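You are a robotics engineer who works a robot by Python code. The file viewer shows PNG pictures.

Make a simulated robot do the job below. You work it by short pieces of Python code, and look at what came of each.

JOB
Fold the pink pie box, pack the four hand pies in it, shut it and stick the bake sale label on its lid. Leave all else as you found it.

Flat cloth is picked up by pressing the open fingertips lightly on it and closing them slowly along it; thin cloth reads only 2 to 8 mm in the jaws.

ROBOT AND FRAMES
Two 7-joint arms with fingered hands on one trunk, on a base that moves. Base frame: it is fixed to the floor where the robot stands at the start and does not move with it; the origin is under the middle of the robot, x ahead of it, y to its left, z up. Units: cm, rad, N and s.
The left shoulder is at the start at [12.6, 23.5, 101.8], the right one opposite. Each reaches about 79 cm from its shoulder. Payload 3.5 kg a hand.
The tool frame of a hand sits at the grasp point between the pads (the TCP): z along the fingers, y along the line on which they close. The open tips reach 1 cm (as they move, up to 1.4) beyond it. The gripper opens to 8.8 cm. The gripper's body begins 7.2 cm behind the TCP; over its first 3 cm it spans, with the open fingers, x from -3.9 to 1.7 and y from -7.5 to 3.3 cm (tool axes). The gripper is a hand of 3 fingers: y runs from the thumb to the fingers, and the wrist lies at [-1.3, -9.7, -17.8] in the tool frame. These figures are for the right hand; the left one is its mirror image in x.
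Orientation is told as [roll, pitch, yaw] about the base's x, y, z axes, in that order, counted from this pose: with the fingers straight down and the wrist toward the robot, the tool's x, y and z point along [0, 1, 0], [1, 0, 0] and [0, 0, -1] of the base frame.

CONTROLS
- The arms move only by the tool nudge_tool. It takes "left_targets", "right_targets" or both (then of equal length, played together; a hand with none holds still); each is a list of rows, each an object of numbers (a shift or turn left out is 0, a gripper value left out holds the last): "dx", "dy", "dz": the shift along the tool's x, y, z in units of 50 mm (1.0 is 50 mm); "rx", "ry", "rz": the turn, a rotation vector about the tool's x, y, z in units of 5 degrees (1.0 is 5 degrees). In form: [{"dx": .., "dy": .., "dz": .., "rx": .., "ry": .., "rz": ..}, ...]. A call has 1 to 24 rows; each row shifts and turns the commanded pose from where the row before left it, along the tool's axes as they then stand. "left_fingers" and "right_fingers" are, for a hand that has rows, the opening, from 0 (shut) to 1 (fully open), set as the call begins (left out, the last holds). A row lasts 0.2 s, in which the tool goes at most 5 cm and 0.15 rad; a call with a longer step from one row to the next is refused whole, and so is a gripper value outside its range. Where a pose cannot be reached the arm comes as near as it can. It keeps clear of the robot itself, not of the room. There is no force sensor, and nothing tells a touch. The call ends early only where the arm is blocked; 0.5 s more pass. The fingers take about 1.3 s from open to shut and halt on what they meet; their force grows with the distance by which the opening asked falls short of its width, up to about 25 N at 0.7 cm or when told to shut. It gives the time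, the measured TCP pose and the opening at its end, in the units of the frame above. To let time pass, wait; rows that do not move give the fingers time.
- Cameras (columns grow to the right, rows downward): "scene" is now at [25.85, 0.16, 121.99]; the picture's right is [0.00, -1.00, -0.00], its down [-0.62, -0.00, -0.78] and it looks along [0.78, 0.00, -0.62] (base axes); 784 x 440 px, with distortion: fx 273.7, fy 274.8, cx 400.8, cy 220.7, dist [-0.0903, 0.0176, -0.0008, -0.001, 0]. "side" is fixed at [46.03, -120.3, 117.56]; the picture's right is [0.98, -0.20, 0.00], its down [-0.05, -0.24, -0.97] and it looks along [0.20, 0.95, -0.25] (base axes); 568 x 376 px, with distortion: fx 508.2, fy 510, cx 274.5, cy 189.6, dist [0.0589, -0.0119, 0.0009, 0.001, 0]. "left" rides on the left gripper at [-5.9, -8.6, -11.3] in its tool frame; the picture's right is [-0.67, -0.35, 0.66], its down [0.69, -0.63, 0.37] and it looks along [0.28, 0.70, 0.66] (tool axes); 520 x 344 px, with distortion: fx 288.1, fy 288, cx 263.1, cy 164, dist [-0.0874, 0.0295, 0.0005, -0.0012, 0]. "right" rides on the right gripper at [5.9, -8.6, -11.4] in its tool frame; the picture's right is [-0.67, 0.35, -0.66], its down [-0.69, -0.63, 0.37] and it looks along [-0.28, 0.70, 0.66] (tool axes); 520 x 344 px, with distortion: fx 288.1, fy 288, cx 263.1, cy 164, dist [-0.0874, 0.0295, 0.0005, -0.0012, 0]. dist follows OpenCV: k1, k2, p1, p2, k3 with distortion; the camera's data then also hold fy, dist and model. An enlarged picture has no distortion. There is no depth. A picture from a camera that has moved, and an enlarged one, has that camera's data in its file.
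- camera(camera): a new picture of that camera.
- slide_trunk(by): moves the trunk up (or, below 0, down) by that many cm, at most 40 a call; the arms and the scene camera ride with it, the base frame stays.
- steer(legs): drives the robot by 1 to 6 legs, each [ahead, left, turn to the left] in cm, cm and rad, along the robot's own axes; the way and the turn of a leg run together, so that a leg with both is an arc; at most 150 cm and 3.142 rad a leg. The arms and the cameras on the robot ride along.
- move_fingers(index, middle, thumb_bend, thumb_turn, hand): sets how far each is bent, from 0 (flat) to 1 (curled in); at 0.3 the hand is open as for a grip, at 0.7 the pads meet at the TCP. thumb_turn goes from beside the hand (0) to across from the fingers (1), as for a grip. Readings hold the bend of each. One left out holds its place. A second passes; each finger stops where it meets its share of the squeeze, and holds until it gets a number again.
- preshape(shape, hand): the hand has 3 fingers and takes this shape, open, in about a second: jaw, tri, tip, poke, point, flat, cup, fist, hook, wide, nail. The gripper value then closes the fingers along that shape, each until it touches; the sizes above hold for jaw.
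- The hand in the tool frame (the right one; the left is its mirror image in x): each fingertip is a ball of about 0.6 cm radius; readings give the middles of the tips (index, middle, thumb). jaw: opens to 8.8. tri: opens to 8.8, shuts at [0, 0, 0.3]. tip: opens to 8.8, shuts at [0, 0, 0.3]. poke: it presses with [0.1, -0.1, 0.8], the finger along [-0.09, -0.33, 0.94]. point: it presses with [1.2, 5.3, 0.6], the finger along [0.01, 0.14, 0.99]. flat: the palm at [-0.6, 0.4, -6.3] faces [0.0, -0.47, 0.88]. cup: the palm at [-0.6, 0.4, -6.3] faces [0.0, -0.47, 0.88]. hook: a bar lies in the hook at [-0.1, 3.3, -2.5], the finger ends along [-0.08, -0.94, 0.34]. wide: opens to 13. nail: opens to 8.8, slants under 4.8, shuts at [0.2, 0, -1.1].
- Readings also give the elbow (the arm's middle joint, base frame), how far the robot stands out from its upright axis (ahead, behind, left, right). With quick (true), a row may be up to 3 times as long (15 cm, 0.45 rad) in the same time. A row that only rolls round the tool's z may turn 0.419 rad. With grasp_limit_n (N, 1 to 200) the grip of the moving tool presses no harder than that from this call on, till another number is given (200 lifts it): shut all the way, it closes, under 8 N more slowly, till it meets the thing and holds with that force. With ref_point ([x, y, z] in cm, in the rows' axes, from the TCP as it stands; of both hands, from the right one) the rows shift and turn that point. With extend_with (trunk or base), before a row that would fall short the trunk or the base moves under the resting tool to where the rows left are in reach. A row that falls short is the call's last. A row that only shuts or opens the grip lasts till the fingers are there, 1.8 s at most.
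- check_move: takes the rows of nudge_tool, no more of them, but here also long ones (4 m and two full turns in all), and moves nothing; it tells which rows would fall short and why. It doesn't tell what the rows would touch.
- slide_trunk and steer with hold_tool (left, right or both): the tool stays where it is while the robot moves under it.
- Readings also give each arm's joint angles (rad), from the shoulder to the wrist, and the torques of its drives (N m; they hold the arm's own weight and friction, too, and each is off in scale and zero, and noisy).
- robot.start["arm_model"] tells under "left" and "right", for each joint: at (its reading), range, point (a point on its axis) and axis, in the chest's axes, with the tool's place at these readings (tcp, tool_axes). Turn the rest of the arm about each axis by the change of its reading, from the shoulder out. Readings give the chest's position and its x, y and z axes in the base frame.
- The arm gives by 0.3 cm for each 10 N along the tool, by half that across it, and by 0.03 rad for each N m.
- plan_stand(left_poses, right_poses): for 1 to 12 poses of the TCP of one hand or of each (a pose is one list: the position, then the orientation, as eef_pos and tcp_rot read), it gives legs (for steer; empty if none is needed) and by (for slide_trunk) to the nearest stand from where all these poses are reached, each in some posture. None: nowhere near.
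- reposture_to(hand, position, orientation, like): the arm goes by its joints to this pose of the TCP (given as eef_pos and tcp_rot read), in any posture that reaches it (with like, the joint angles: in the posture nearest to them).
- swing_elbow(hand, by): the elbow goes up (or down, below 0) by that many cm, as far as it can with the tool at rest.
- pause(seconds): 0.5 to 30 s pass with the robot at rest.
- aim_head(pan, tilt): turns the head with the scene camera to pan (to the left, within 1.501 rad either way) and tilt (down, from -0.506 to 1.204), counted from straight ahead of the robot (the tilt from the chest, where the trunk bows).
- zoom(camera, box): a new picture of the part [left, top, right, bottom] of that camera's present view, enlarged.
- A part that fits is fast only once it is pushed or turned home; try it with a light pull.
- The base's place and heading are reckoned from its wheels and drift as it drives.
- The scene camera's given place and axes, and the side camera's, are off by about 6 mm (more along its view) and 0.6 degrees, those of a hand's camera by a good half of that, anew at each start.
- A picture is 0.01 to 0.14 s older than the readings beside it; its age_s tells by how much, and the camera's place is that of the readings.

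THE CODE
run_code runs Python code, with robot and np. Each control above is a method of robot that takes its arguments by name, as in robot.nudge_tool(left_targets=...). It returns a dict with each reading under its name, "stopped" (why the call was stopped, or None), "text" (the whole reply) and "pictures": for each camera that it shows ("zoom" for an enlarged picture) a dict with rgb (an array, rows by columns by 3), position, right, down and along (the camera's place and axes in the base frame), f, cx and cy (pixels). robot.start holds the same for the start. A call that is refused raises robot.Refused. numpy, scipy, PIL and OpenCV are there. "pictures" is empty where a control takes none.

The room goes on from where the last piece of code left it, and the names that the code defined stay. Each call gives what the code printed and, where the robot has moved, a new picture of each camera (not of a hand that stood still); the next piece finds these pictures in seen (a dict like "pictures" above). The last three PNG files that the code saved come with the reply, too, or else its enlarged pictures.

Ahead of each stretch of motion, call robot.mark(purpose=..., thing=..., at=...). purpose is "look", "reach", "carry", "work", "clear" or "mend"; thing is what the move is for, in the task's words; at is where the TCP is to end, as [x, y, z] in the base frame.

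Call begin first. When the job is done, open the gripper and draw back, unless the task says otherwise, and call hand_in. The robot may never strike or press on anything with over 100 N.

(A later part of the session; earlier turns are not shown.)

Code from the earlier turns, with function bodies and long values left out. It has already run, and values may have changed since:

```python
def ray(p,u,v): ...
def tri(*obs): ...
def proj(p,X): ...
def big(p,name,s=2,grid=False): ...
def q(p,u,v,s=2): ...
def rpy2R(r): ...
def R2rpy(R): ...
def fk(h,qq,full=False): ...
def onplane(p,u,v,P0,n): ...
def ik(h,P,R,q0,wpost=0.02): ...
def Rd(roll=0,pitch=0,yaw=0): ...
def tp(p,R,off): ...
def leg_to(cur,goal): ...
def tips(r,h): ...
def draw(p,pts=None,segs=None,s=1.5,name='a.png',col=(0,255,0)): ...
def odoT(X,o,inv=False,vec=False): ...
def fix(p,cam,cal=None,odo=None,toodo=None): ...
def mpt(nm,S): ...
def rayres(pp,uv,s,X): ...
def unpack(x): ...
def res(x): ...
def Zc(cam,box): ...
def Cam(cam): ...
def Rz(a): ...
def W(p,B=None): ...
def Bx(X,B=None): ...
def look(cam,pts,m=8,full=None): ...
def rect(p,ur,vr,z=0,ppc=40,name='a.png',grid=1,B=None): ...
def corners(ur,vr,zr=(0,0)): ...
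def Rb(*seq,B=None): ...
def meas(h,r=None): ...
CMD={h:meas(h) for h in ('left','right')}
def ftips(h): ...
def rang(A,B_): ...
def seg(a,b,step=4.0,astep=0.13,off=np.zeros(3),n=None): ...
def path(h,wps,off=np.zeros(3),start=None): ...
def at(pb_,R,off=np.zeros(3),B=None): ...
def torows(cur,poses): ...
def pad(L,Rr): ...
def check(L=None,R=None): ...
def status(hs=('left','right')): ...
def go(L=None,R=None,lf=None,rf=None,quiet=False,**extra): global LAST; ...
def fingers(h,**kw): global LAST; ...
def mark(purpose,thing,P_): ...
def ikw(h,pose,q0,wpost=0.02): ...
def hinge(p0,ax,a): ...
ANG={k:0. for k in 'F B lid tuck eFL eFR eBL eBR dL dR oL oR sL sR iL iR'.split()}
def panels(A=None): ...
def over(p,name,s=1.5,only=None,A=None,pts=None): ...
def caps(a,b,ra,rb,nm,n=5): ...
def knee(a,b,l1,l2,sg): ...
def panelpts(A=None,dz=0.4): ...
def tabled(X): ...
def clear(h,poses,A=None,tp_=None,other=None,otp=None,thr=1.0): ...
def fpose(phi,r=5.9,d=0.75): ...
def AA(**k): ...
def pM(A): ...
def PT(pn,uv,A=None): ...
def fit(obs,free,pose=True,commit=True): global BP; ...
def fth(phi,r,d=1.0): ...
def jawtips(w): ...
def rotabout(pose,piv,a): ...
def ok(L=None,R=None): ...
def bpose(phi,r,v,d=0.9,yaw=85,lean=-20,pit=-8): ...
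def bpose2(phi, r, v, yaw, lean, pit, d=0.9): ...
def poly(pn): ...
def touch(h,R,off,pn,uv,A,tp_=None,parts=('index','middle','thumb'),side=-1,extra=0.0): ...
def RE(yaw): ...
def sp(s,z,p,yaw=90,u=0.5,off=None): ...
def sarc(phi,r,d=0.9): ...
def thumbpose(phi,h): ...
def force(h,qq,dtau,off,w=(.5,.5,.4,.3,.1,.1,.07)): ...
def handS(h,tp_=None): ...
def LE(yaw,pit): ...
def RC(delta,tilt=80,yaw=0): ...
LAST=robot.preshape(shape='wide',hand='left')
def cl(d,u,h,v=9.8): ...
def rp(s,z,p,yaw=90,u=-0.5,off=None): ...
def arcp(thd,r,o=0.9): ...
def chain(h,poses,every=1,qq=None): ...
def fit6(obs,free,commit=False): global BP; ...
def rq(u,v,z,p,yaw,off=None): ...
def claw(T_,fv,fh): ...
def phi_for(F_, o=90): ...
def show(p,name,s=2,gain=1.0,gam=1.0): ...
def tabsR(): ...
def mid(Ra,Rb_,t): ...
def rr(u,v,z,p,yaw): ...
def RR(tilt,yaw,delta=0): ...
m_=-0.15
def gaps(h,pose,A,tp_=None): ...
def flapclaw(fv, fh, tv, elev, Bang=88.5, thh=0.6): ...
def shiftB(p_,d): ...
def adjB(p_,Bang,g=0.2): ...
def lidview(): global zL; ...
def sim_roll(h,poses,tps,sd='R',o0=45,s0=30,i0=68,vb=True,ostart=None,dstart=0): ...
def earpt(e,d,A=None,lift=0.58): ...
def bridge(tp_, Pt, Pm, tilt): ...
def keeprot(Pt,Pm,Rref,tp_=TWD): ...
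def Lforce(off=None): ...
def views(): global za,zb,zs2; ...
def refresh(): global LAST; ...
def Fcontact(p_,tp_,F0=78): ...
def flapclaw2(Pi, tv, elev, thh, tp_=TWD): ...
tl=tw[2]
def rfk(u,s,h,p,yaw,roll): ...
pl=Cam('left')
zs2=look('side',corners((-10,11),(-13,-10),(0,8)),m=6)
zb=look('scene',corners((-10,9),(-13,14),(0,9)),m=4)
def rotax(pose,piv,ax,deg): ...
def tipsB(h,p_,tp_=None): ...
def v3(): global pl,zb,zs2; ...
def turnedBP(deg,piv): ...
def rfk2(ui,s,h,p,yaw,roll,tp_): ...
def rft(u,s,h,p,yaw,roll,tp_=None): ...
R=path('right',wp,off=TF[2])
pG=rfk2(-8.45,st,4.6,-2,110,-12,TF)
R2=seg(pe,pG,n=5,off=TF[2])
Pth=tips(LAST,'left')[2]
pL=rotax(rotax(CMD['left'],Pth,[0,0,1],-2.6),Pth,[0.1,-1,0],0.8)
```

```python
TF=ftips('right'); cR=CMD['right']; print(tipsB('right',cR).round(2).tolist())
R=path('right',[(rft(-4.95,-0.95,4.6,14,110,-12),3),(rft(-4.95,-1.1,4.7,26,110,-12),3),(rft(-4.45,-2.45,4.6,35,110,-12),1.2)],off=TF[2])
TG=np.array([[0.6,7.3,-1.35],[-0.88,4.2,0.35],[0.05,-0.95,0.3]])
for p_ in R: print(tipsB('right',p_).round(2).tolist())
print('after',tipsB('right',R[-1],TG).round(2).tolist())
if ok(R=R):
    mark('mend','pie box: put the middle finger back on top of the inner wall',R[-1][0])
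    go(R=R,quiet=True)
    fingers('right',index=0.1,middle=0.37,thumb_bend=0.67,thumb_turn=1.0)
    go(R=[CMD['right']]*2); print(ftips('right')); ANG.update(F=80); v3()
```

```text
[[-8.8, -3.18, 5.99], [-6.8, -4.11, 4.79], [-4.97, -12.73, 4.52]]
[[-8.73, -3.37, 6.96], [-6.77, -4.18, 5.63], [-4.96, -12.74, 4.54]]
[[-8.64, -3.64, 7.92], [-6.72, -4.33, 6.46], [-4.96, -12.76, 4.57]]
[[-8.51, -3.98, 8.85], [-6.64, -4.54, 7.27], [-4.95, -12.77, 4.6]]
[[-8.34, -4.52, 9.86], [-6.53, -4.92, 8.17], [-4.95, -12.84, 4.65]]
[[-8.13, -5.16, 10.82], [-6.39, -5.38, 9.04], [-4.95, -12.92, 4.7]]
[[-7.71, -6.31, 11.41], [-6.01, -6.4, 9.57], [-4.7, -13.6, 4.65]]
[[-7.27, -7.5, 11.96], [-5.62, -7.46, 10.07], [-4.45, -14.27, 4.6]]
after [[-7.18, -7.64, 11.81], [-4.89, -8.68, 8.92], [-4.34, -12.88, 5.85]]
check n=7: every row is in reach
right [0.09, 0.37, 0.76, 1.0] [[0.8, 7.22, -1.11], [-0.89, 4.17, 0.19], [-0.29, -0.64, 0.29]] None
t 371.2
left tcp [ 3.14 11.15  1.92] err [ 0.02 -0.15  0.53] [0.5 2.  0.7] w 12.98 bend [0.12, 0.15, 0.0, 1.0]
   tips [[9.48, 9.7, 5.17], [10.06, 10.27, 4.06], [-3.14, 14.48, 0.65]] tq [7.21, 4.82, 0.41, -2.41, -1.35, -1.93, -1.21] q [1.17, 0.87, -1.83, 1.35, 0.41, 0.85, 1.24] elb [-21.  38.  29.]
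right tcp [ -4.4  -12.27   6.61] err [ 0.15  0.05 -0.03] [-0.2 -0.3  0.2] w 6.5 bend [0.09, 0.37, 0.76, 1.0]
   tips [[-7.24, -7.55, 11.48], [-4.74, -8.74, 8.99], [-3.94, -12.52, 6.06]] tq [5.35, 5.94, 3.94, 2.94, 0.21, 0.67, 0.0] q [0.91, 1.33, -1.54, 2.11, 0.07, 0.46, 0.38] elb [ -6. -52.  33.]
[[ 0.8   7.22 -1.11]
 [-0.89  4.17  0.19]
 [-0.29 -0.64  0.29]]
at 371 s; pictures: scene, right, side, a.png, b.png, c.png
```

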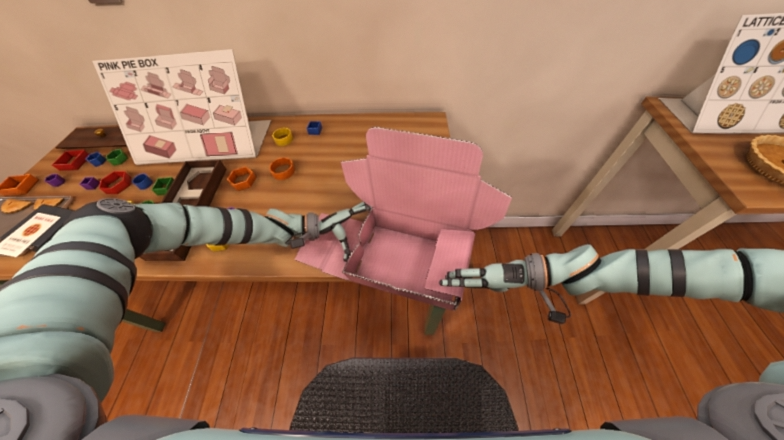

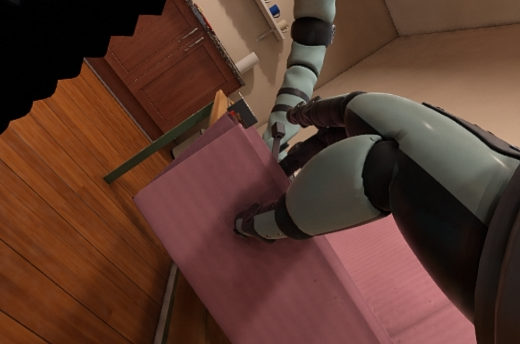

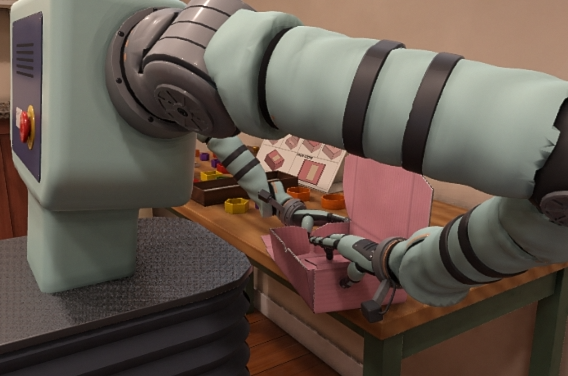

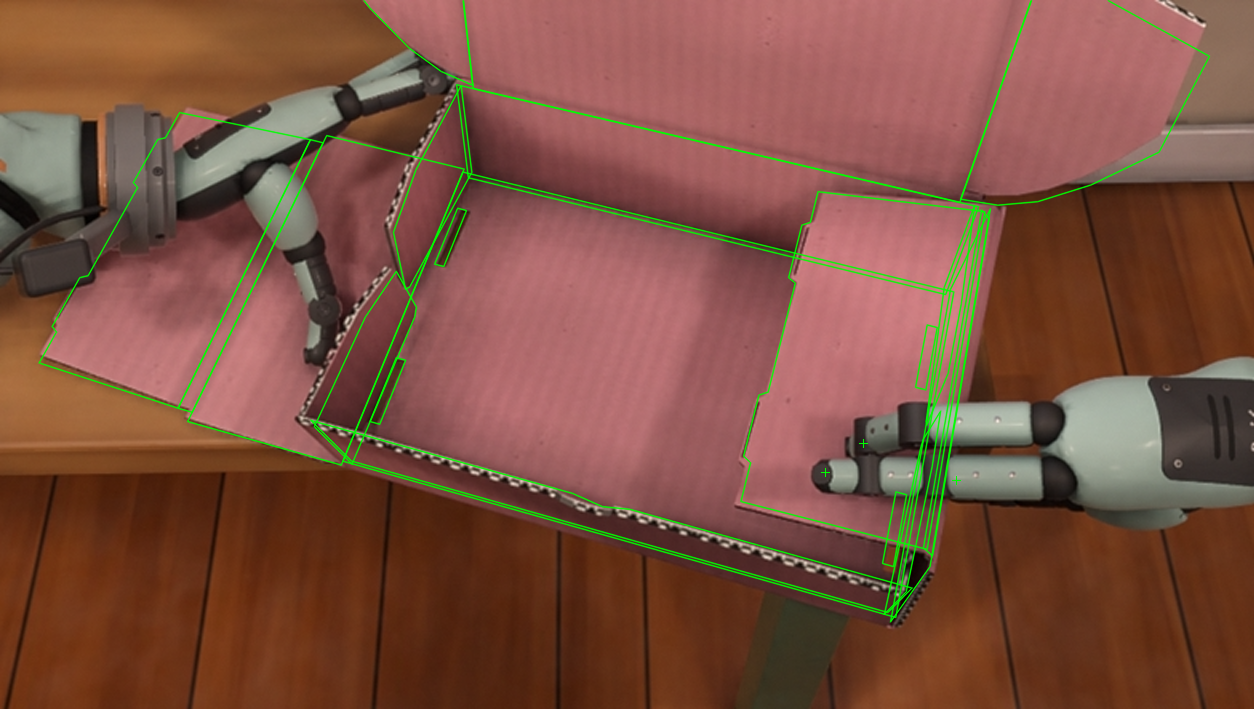

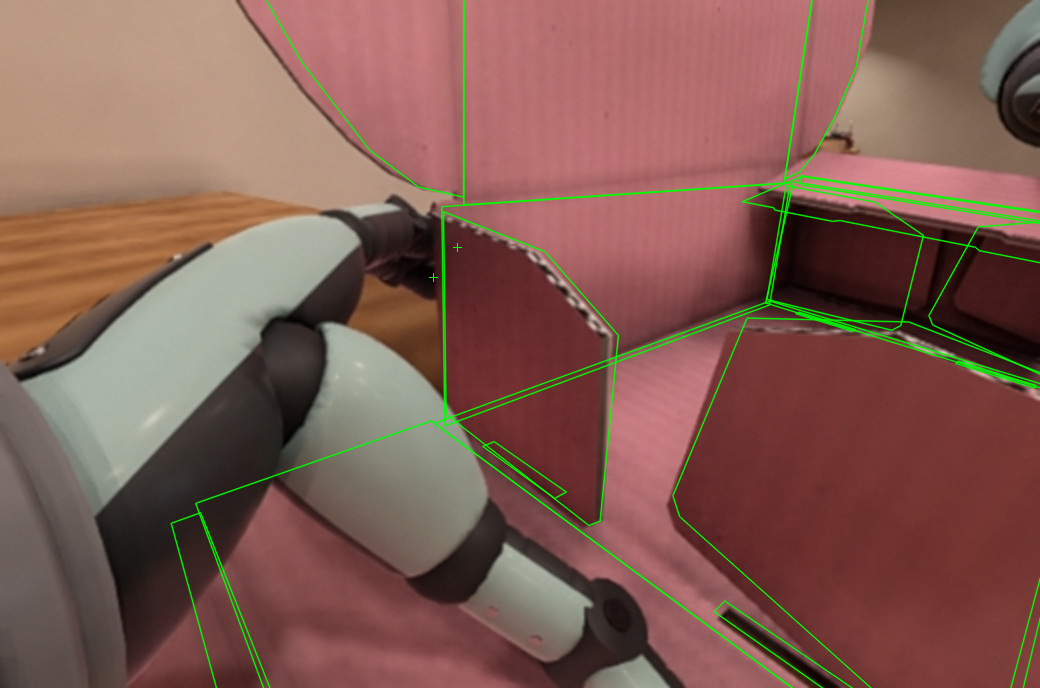

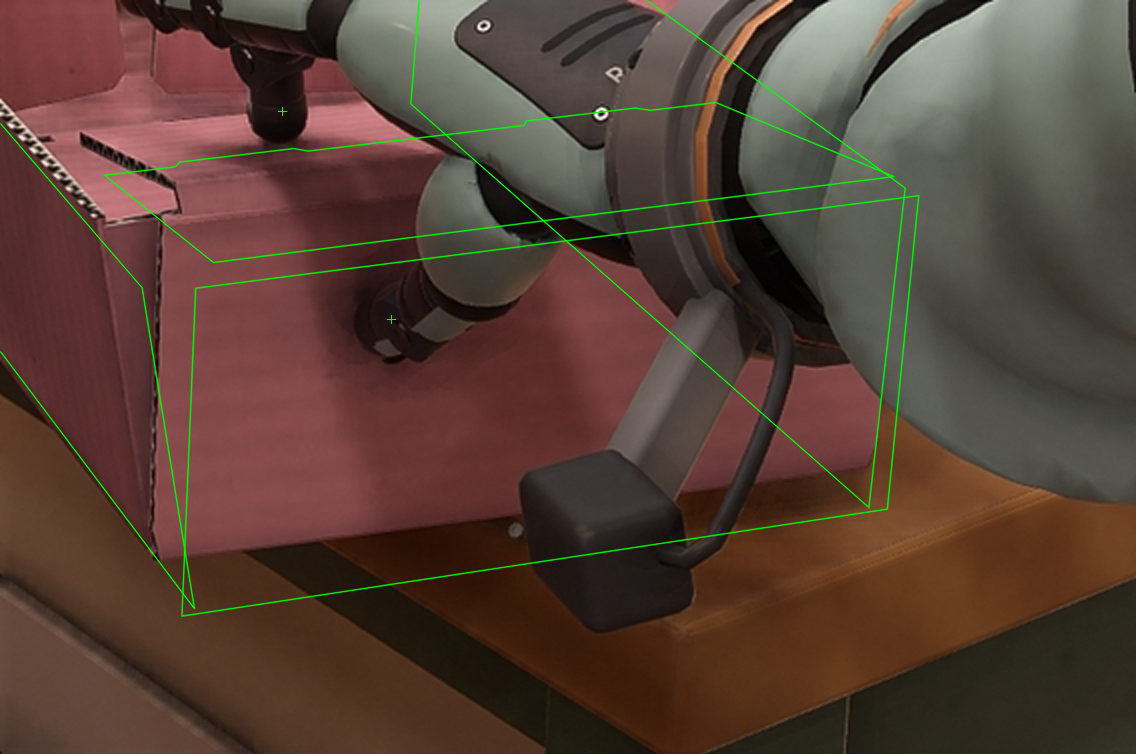

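```python
TF=ftips('right'); TF[2]=[-0.2,-0.8,0.3]; cR=CMD['right']; print(tipsB('right',cR,TF).round(2).tolist())
ut=-4.05; st=-0.72
wp=[(rft(ut+0.1,st,5.8,20,124,-14),3),(rft(ut+0.15,st,5.8,9,129,-16),3),(rft(ut+0.15,st,5.75,-2,129,-18),0.8),(rft(ut+0.1,st,5.6,-4,124,-18),0.5),(rft(ut,st,4.6,-4,115.5,-14),0.5)]
R=path('right',wp,off=TF[2])
for p_ in R: T_=tipsB('right',p_,TF); print(T_.round(2).tolist(),[float(x) for x in phi_for((T_[1,1]+11.82,T_[1,2]))],{k:(None if v is None else (float(v[0]),float(v[1]))) for k,v in Fcontact(p_,TF).items()})
ok(R=R); chain('right',R,3)
```

```text
[[-7.35, -7.61, 11.54], [-4.87, -8.8, 9.03], [-4.14, -12.71, 5.98]]
[[-7.94, -7.43, 10.92], [-5.25, -8.6, 8.64], [-4.08, -12.66, 5.92]] [82.0, 2.91] {'index': None, 'middle': None}
[[-8.5, -7.34, 10.28], [-5.62, -8.46, 8.21], [-4.01, -12.6, 5.86]] [90.0, 2.88] {'index': None, 'middle': None}
[[-9.04, -7.34, 9.6], [-5.98, -8.39, 7.76], [-3.95, -12.54, 5.8]] [98.5, 2.84] {'index': None, 'middle': None}
[[-9.46, -7.32, 8.88], [-6.24, -8.35, 7.32], [-3.92, -12.54, 5.8]] [106.0, 2.83] {'index': None, 'middle': None}
[[-9.83, -7.36, 8.12], [-6.47, -8.36, 6.87], [-3.9, -12.54, 5.8]] [114.5, 2.83] {'index': None, 'middle': (93.75, 95.75)}
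[[-9.97, -7.24, 7.32], [-6.53, -8.31, 6.38], [-3.9, -12.54, 5.78]] [122.0, 2.97] {'index': None, 'middle': (91.25, 95.75)}
[[-10.04, -7.16, 6.5], [-6.55, -8.28, 5.89], [-3.9, -12.54, 5.75]] [128.5, 3.16] {'index': (70.0, 75.75), 'middle': (89.25, 95.75)}
[[-9.61, -6.62, 6.07], [-6.22, -8.06, 5.57], [-3.95, -12.54, 5.6]] [130.5, 3.49] {'index': (70.0, 79.5), 'middle': (90.5, 95.75)}
[[-9.33, -6.34, 5.78], [-6.02, -7.95, 5.23], [-3.98, -12.54, 5.27]] [133.5, 3.75] {'index': (70.0, 81.5), 'middle': (91.75, 95.75)}
[[-9.03, -6.07, 5.48], [-5.82, -7.86, 4.88], [-4.02, -12.54, 4.93]] [136.0, 4.01] {'index': (70.0, 84.0), 'middle': (92.25, 95.75)}
[[-8.71, -5.81, 5.16], [-5.61, -7.77, 4.53], [-4.05, -12.54, 4.6]] [138.5, 4.28] {'index': (71.0, 86.5), 'middle': (94.25, 95.75)}
check n=11: every row is in reach
0 [ 1.06  1.32 -1.67  2.11 -0.02  0.43  0.47] 0.0 0.0
3 [ 1.51  1.22 -2.06  2.16 -0.19  0.28  0.7 ] 0.0 0.0
6 [ 1.84  1.02 -2.35  2.28 -0.09 -0.1   0.85] 0.0 0.0
9 [ 1.82  0.97 -2.34  2.31  0.07 -0.29  0.99] 0.0 0.0
10 [ 1.81  0.96 -2.33  2.3   0.1  -0.32  1.02] 0.0 0.0
at 371 s; pictures: scene, side
```

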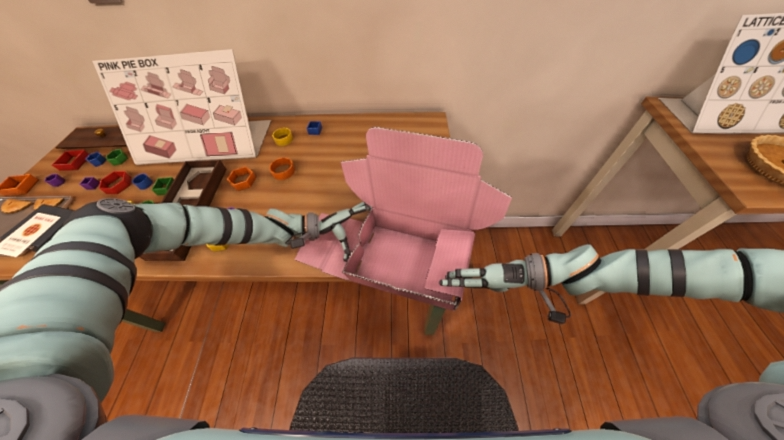

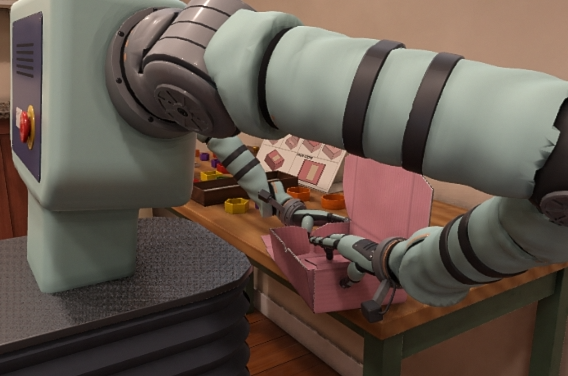

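```python
wp=[(rft(ut+0.1,st,5.8,20,124,-14),3),(rft(ut+0.15,st,5.85,9,129,-16),3),(rft(ut+0.15,st,5.9,1,128,-18),0.8),(rft(ut+0.1,st,5.9,-0.5,123,-18),0.5),(rft(ut+0.05,st,5.6,-2,119.5,-17),0.5),(rft(ut,st,4.9,-3,114,-14),0.5)]
R=path('right',wp,off=TF[2])
for p_ in R[4:]: T_=tipsB('right',p_,TF); print(T_.round(2).tolist(),[float(x) for x in phi_for((T_[1,1]+11.82,T_[1,2]))],{k:(None if v is None else (float(v[0]),float(v[1]))) for k,v in Fcontact(p_,TF).items()})
mark('work','pie box: push the front wall upright and fold the inner wall',R[-1][0])
go(R=R); print(ftips('right')); ANG.update(F=88,oR=90,sR=59,iR=75); v3()
```

```text
[[-9.83, -7.36, 8.17], [-6.47, -8.36, 6.92], [-3.9, -12.54, 5.85]] [113.5, 2.83] {'index': None, 'middle': (93.5, 95.75)}
[[-9.89, -7.21, 7.63], [-6.48, -8.3, 6.61], [-3.9, -12.54, 5.88]] [118.0, 2.94] {'index': None, 'middle': (93.0, 95.75)}
[[-9.92, -7.09, 7.07], [-6.47, -8.25, 6.3], [-3.9, -12.54, 5.9]] [122.5, 3.06] {'index': (70.0, 76.25), 'middle': (91.25, 95.75)}
[[-9.49, -6.56, 6.86], [-6.14, -8.03, 6.17], [-3.95, -12.54, 5.9]] [122.5, 3.31] {'index': (70.0, 80.5), 'middle': (94.0, 95.75)}
[[-9.16, -6.21, 6.38], [-5.9, -7.9, 5.73], [-4.0, -12.54, 5.6]] [127.0, 3.58] {'index': (70.75, 83.0), 'middle': (94.0, 95.75)}
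[[-8.85, -5.95, 6.0], [-5.7, -7.81, 5.33], [-4.03, -12.54, 5.25]] [131.0, 3.83] {'index': (72.25, 85.5), 'middle': (95.5, 95.75)}
[[-8.53, -5.7, 5.6], [-5.49, -7.73, 4.91], [-4.05, -12.54, 4.9]] [134.5, 4.11] {'index': (74.0, 88.0), 'middle': None}
t 373.8
left tcp [ 3.11 11.11  1.94] err [-0.01 -0.19  0.55] [0.6 1.9 0.6] w 13.02 bend [0.13, 0.15, 0.0, 1.0]
   tips [[9.31, 9.65, 5.22], [10.02, 10.22, 4.1], [-3.16, 14.45, 0.66]] tq [7.14, 6.42, -0.01, -2.72, -1.19, -2.27, -1.23] q [1.17, 0.87, -1.83, 1.35, 0.4, 0.85, 1.24] elb [-21.  38.  29.]
right tcp [ -4.62 -11.92   5.03] err [ 0.   -0.01 -0.07] [ 0.1 -0.2  0.2] w 7.23 bend [0.02, 0.36, 0.76, 1.0]
   tips [[-8.89, -5.2, 6.08], [-5.29, -7.53, 4.71], [-4.02, -12.45, 4.84]] tq [7.65, 1.34, 3.41, 0.63, -0.03, -0.18, -0.01] q [1.81, 0.99, -2.33, 2.33, 0.05, -0.34, 1.08] elb [  3. -38.  46.]
[[ 0.75  7.81 -1.69]
 [-1.13  4.29  0.39]
 [-0.27 -0.72  0.3 ]]
at 374 s; pictures: scene, right, side, a.png, b.png, c.png
```

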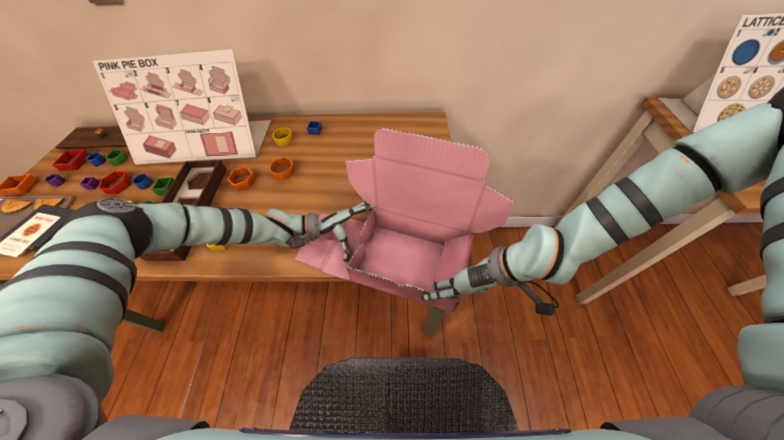

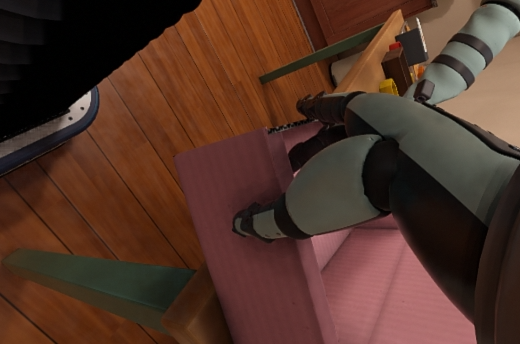

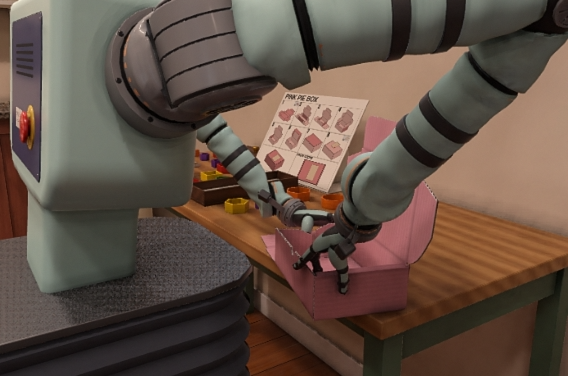

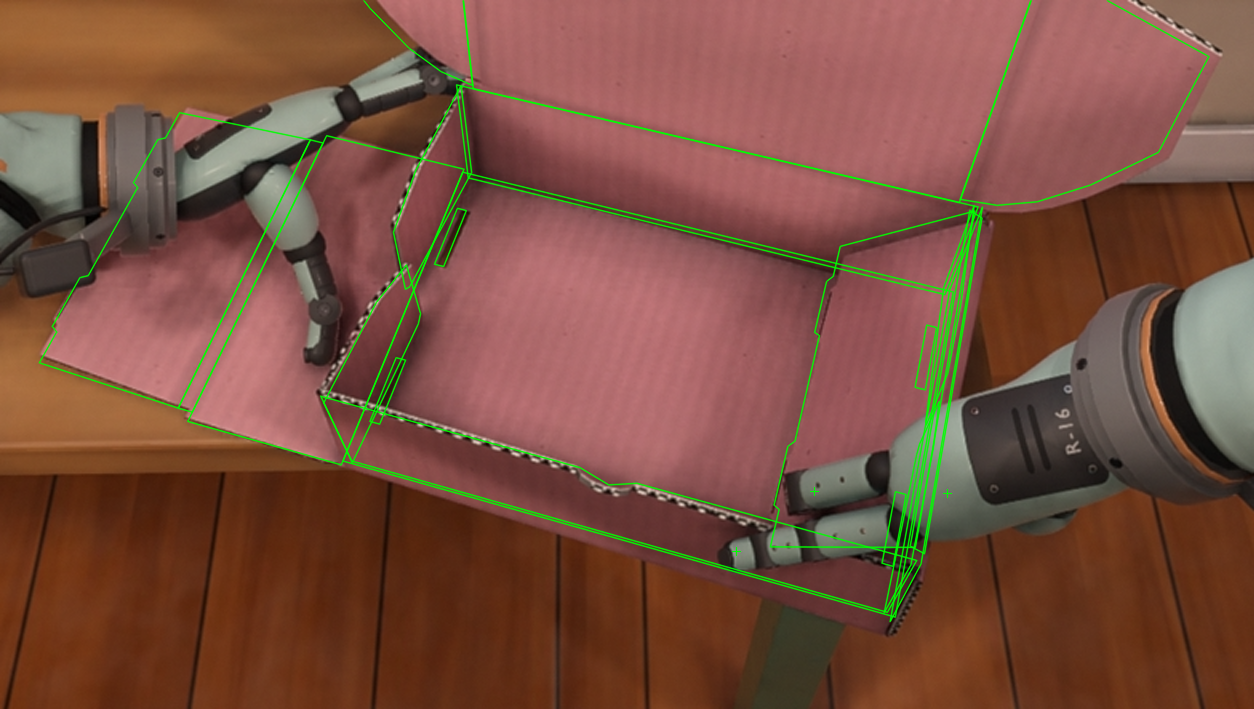

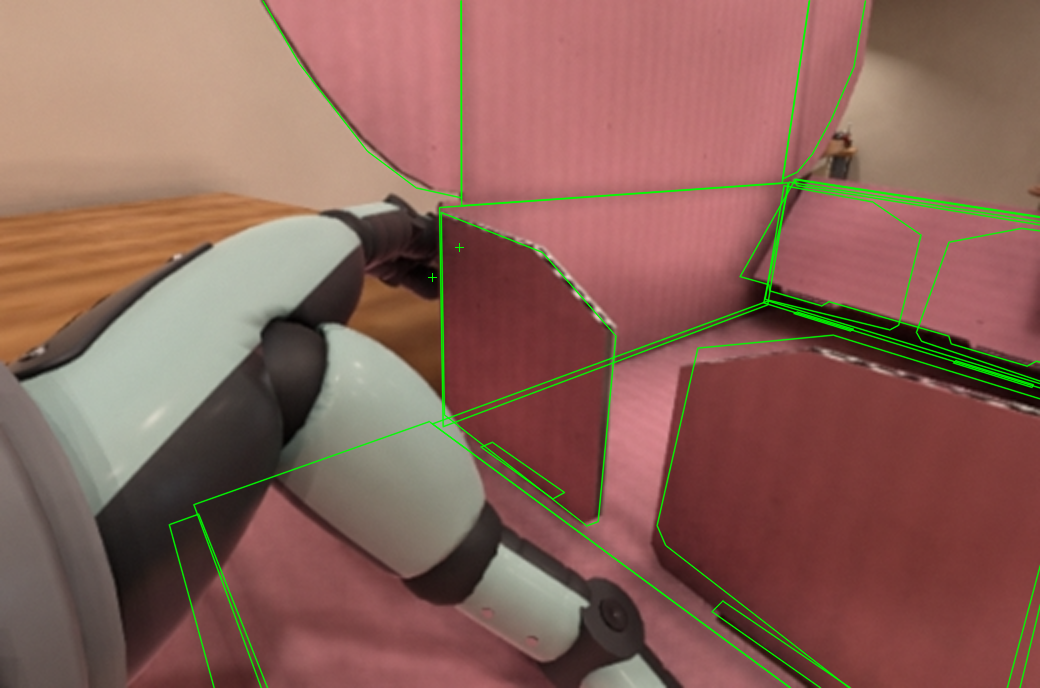

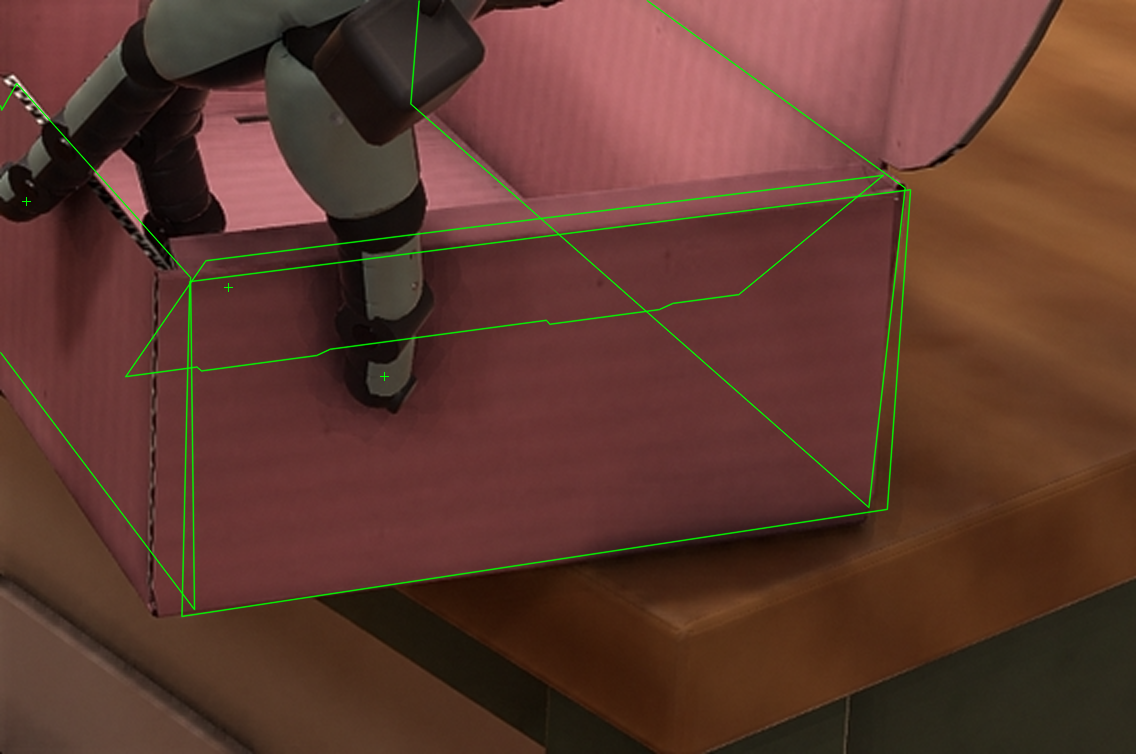

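```python
zc=look('side',corners((-9.2,-6.8),(-12.2,-10.6),(5.6,7.8)),m=4); show(zc,'a.png',1.6,1.8,0.8)
zr=look('right',corners((-9.2,-6.8),(-12.2,-9),(5.6,7.8)),m=10); show(zr,'b.png',1.8,2.0,0.8)
show(zb,'c.png',1.6)
```

```text
at 374 s; pictures: a.png, b.png, c.png
```

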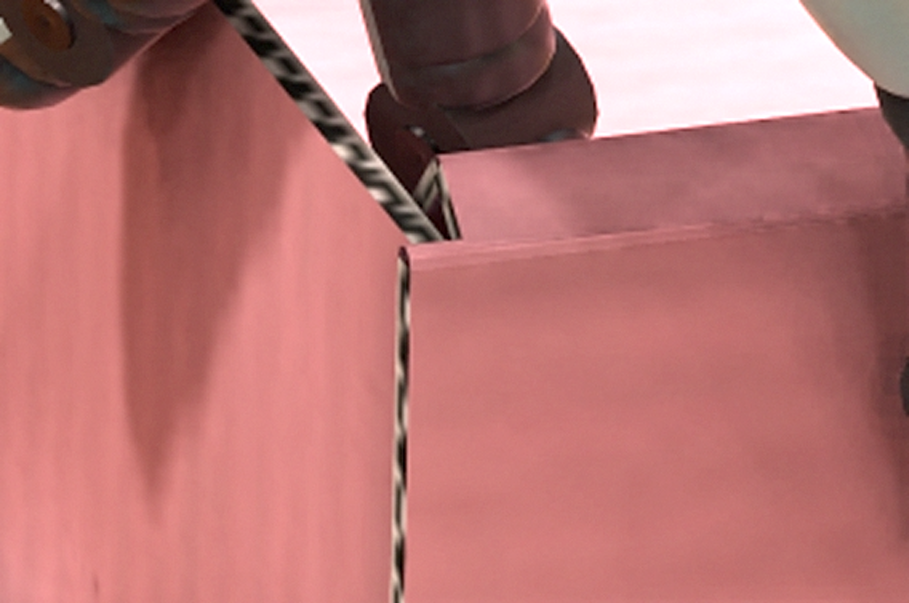

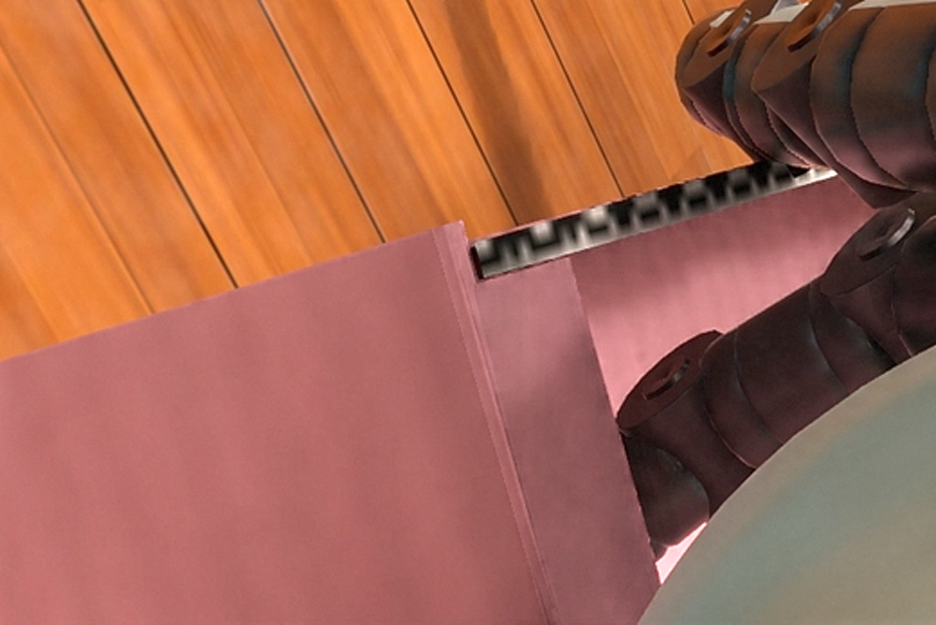

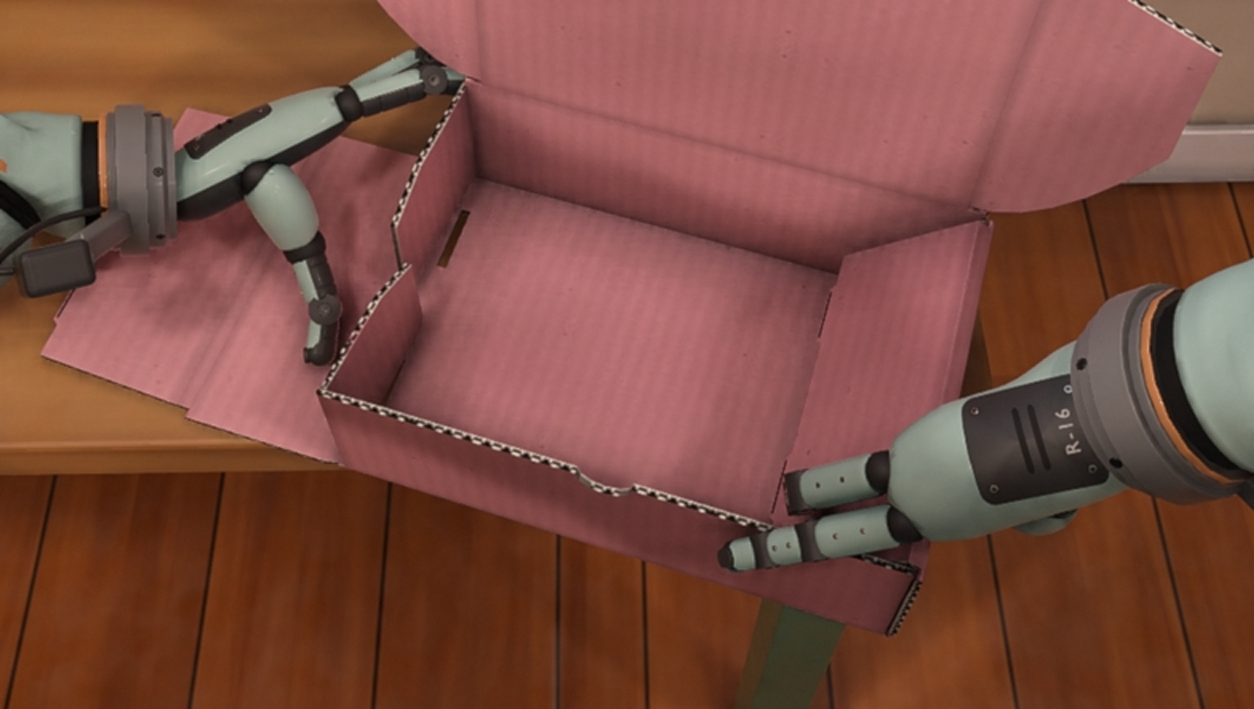

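```python
oS_=(zb,1.6,[('base',(5.62,11.38),(462,210)),('base',(5.62,10.93),(471,212)),('base',(2.47,10.93),(447,267)),('base',(2.47,11.38),(437,265)),('F',(-14.75,11.5,m_),(322,394)),('F',(-14.75,-11.5,m_),(917,572)),('B',(14.72,11.5,m_),(466,80)),('B',(14.72,-11.5,m_),(987,213)),('iR',(7.08,-26.5,-0.3),(845,255)),('oR',(7.8,-18.95,m_),(992,223)),('oR',(-7.8,-18.95,m_),(920,583)),('oR',(-7.8,-11.82,m_),(890,635)),('base',(-7.08,26.5),(40,354)),('base',(7.08,26.5),(187,108)),('base',(-7.8,18.95),(186,416)),('eBL',(12.97,18.7,m_),(394,226)),('eFL',(-12.97,18.7,m_),(406,265))])
oD=(zs2,2,[('oR',(-7.8,-18.95,m_),(158,272)),('oR',(-7.8,-11.82,m_),(152,612)),('oR',(7.8,-18.95,-0.3),(897,195)),('B',(14.72,-11.5,m_),(900,187))])
oL_=(pl,2,[('eBL',(12.97,18.7,m_),(613,328)),('eBL',(14.25,16.2,m_),(540,245)),('B',(14.72,11.5,m_),(441,204)),('eFL',(-12.97,18.7,m_),(680,367)),('eFL',(-14.25,16.2,m_),(818,349))])
fit6([oS_,oD,oL_],['F','B','oR','iR','eFL','eBL'],commit=False); fit([oS_,oD,oL_],['F','B','oR','iR','eFL','eBL']); status()
def cornerR():
    global zr
    zr=Zc('right',[240,90,340,160]); show(zr,'b.png',1.8,2.0,0.8)
def cornerB():
    global zq
    zq=look('scene',corners((6.5,9),(-12.2,-10.4),(6.4,7.6)),m=4); show(zq,'a.png',1.3,1.3,0.9)
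cornerR(); cornerB()
```

```text
pose in T [-13.78 -14.18   0.  ] rot -18.5 tilt u,v [-0.3 -0.1] dz 0.11 {'F': 90.9, 'B': 85.9, 'oR': 89.9, 'iR': 77.2, 'eFL': 93.0, 'eBL': 85.4} res [0.01 0.02 0.05 0.04 0.13 0.18 0.06 0.08 0.03 0.1  0.07 0.08 0.14 0.08 0.11 0.05 0.08 0.14 0.07 0.03 0.03 0.1  0.04 0.06 0.16 0.16]
pose in T [-13.73 -14.17   0.  ] rot -18.4 {'F': 90.7, 'B': 85.9, 'oR': 90.2, 'iR': 77.3, 'eFL': 93.0, 'eBL': 85.4} res [0.01 0.02 0.05 0.03 0.1  0.17 0.05 0.11 0.1  0.1  0.1  0.08 0.1  0.04 0.09 0.03 0.07 0.26 0.2  0.18 0.18 0.08 0.01 0.05 0.15 0.16]
left tcp [ 3.16 11.31  1.94] err [-0.01 -0.19  0.55] [0.5 1.9 0.6] w 13.02 bend [0.13, 0.15, 0.0, 1.0]
   tips [[9.39, 10.0, 5.22], [10.09, 10.59, 4.1], [-3.2, 14.5, 0.66]] tq [7.14, 6.42, -0.01, -2.72, -1.19, -2.27, -1.23] q [1.17, 0.87, -1.83, 1.35, 0.4, 0.85, 1.24] elb [-21.  37.  29.]
right tcp [ -4.   -11.9    5.03] err [ 0.   -0.01 -0.07] [ 0.1 -0.2  0.2] w 7.23 bend [0.02, 0.36, 0.76, 1.0]
   tips [[-8.44, -5.29, 6.08], [-4.78, -7.53, 4.71], [-3.38, -12.41, 4.84]] tq [7.65, 1.34, 3.41, 0.63, -0.03, -0.18, -0.01] q [1.81, 0.99, -2.33, 2.33, 0.05, -0.34, 1.08] elb [  4. -38.  46.]
at 374 s; pictures: b.png, a.png
```

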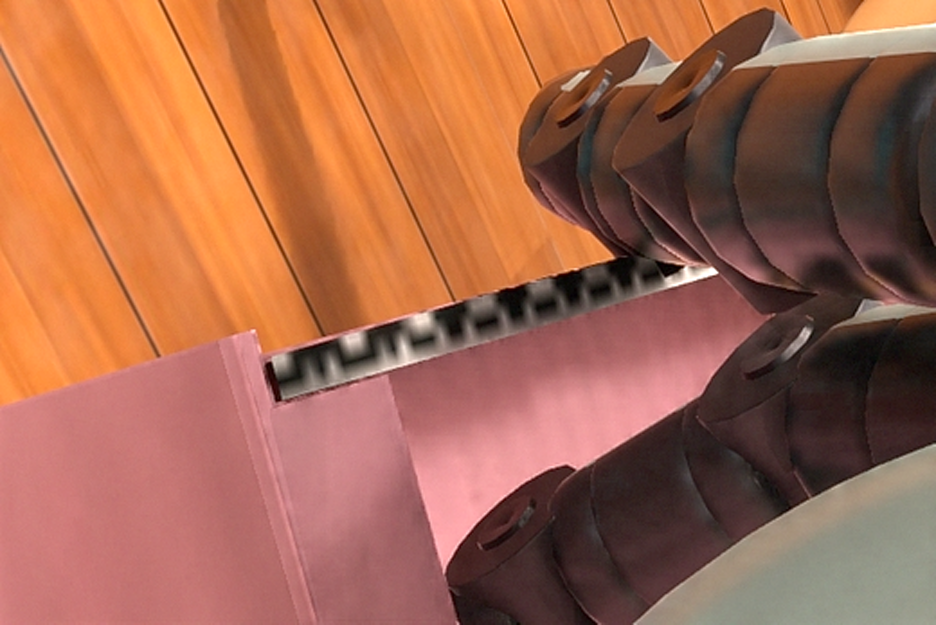

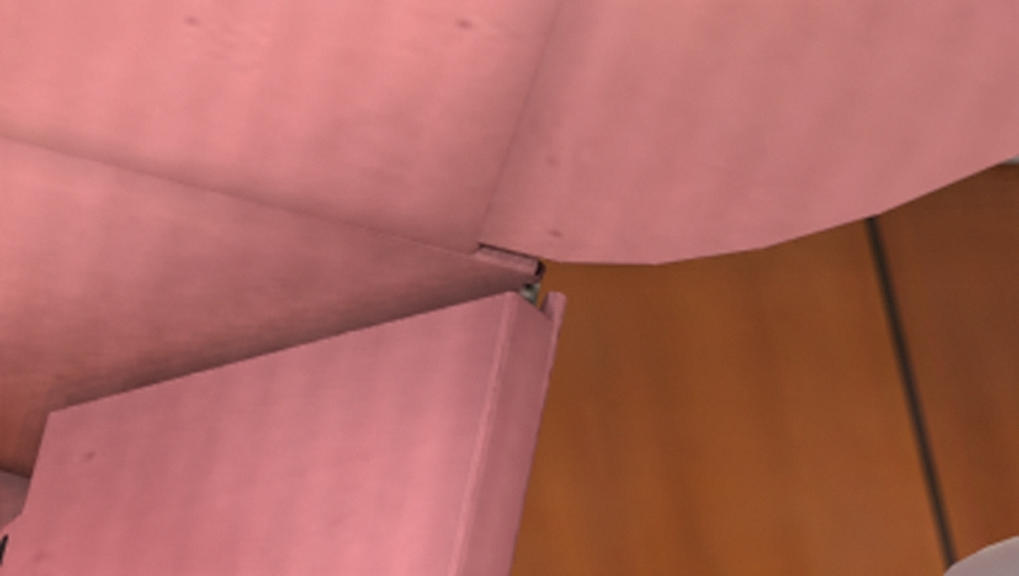

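```python
TF=ftips('right'); cR=CMD['right']; thR=tips(LAST,'right')[2]; Pth=tips(LAST,'left')[2]
pa=shiftB(rotax(cR,thR,[0,0,1],2.7),[0.03,-0.18,-0.2]); pb=shiftB(rotax(cR,thR,[0,0,1],4.6),[0.05,-0.1,-0.9])
pL=rotax(CMD['left'],Pth,[0,0,1],-0.9)
print(tipsB('right',pb).round(2).tolist(),Fcontact(cR,TF),Fcontact(pb,TF))
mark('work','pie box: set front and back walls square',pb[0])
go(L=[pL],R=[pa]+seg(pa,pb,n=2,off=TF[2])); print(ftips('right'))
cornerR(); cornerB(); pl=Cam('left'); over(pl,'c.png',2,A=AA(F=88.5,B=88),pts=tips(LAST,'left'))
```

```text
[[-8.92, -5.79, 5.25], [-5.1, -7.74, 3.87], [-3.34, -12.5, 4.01]] {'index': (np.float64(76.5), np.float64(89.5)), 'middle': None} {'index': (np.float64(70.0), np.float64(86.25)), 'middle': None}
t 375.1
left tcp [ 3.05 11.45  1.89] err [-0.07  0.05  0.5 ] [0.6 1.8 0.6] w 12.97 bend [0.13, 0.15, 0.0, 1.0]
   tips [[9.4, 10.12, 5.23], [9.96, 10.62, 4.06], [-3.26, 14.59, 0.55]] tq [7.29, 4.63, 0.16, -1.85, -1.37, -1.6, -1.09] q [1.18, 0.86, -1.84, 1.35, 0.39, 0.87, 1.24] elb [-21.  37.  29.]
right tcp [ -3.95 -12.14   4.16] err [ 0.05 -0.1  -0.04] [ 0.2 -0.   0.3] w 7.1 bend [0.03, 0.37, 0.76, 1.0]
   tips [[-8.79, -6.04, 5.19], [-5.31, -8.12, 3.97], [-3.4, -12.46, 3.98]] tq [6.83, 1.32, 3.24, 1.0, -0.03, -0.08, -0.08] q [1.8, 0.97, -2.34, 2.28, 0.0, -0.25, 1.02] elb [  4. -38.  45.]
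[[ 0.73  7.65 -1.64]
 [-0.83  4.17  0.19]
 [-0.25 -0.54  0.28]]
at 375 s; pictures: scene, right, side, b.png, a.png, c.png
```

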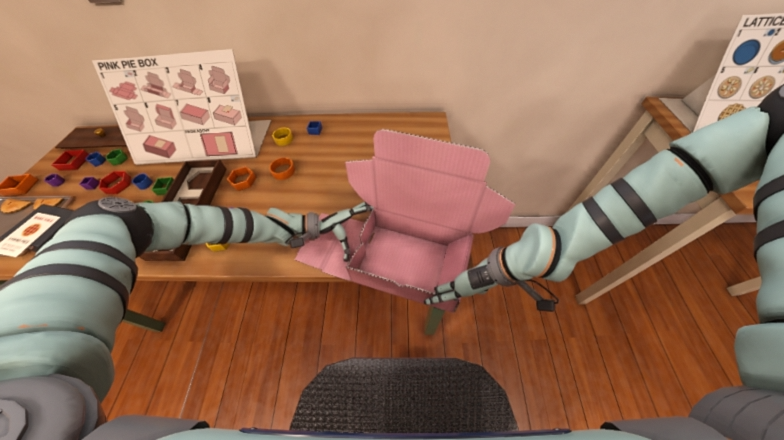

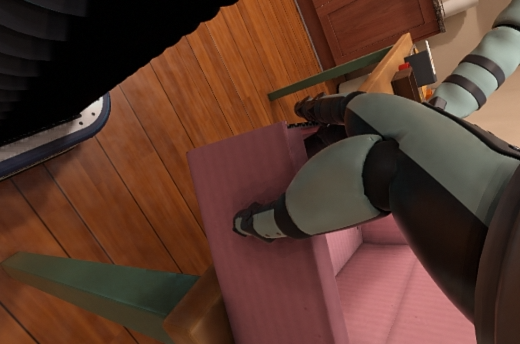

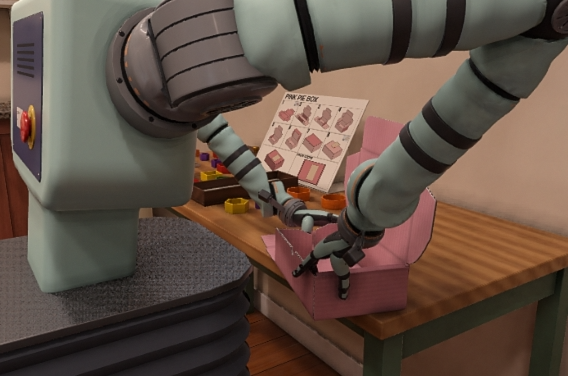

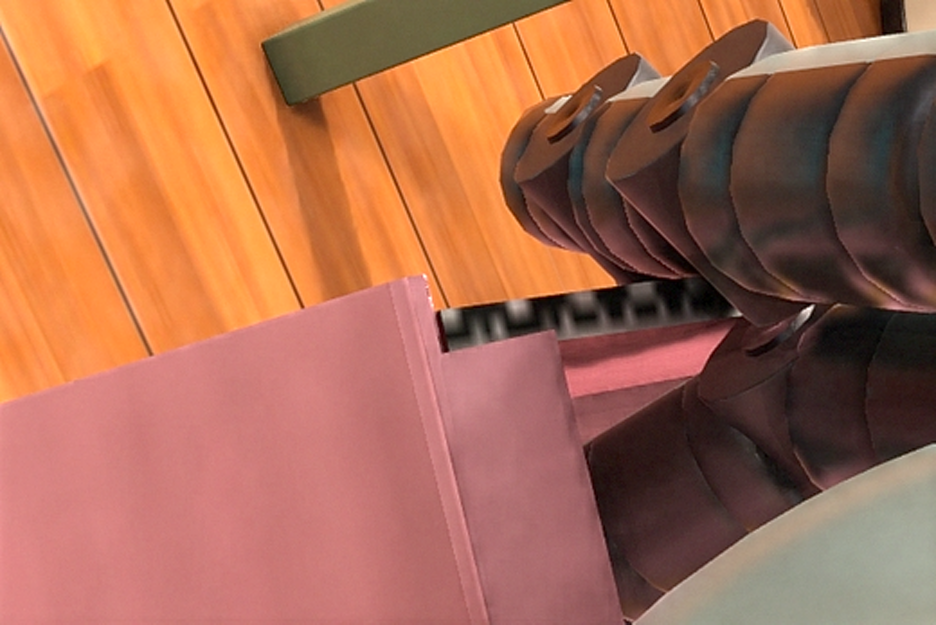

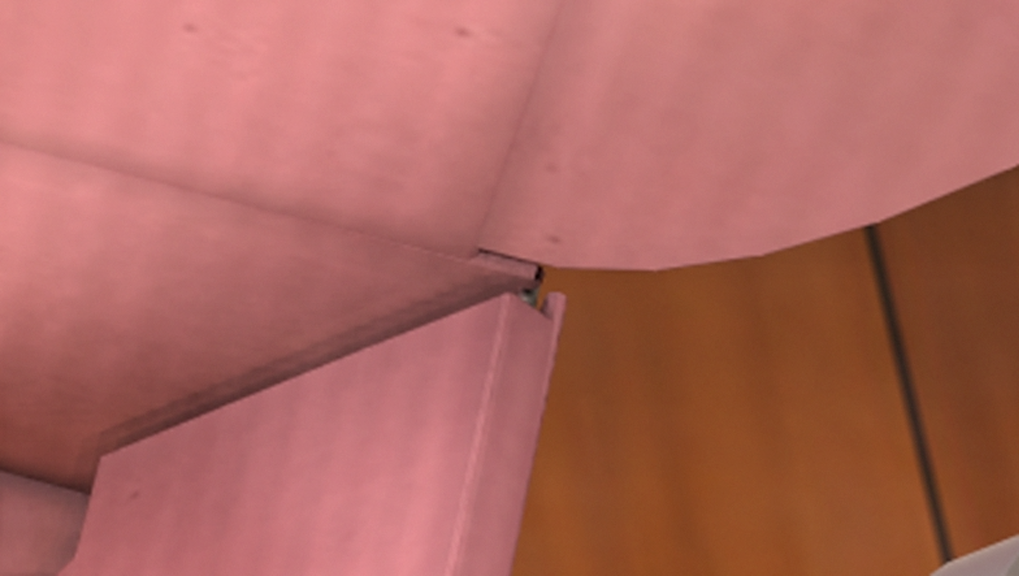

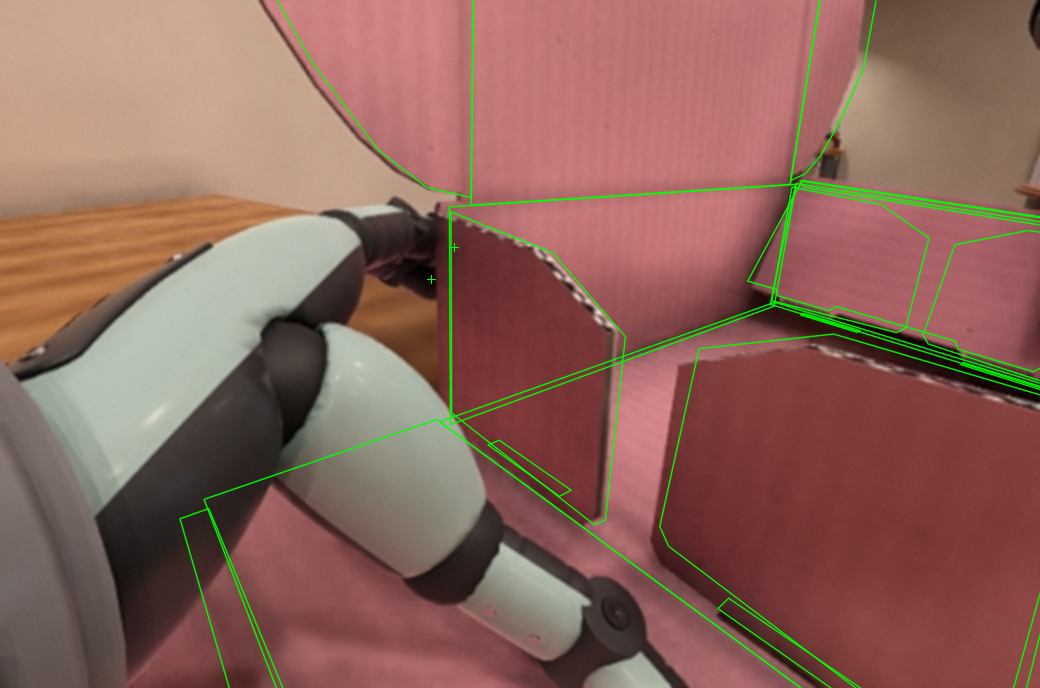

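```python
z1=look('scene',corners((-10,-6),(-12.2,-4),(5,8)),m=4); show(z1,'a.png',1.4,1.5,0.8)
z2=look('side',corners((-10,-6),(-12.2,-5),(4.5,8.5)),m=4); show(z2,'b.png',1.8,2.0,0.75)
z3=Zc('right',[280,100,340,140]); show(z3,'c.png',1.8,3.0,0.7)
```

```text
at 375 s; pictures: a.png, b.png, c.png
```

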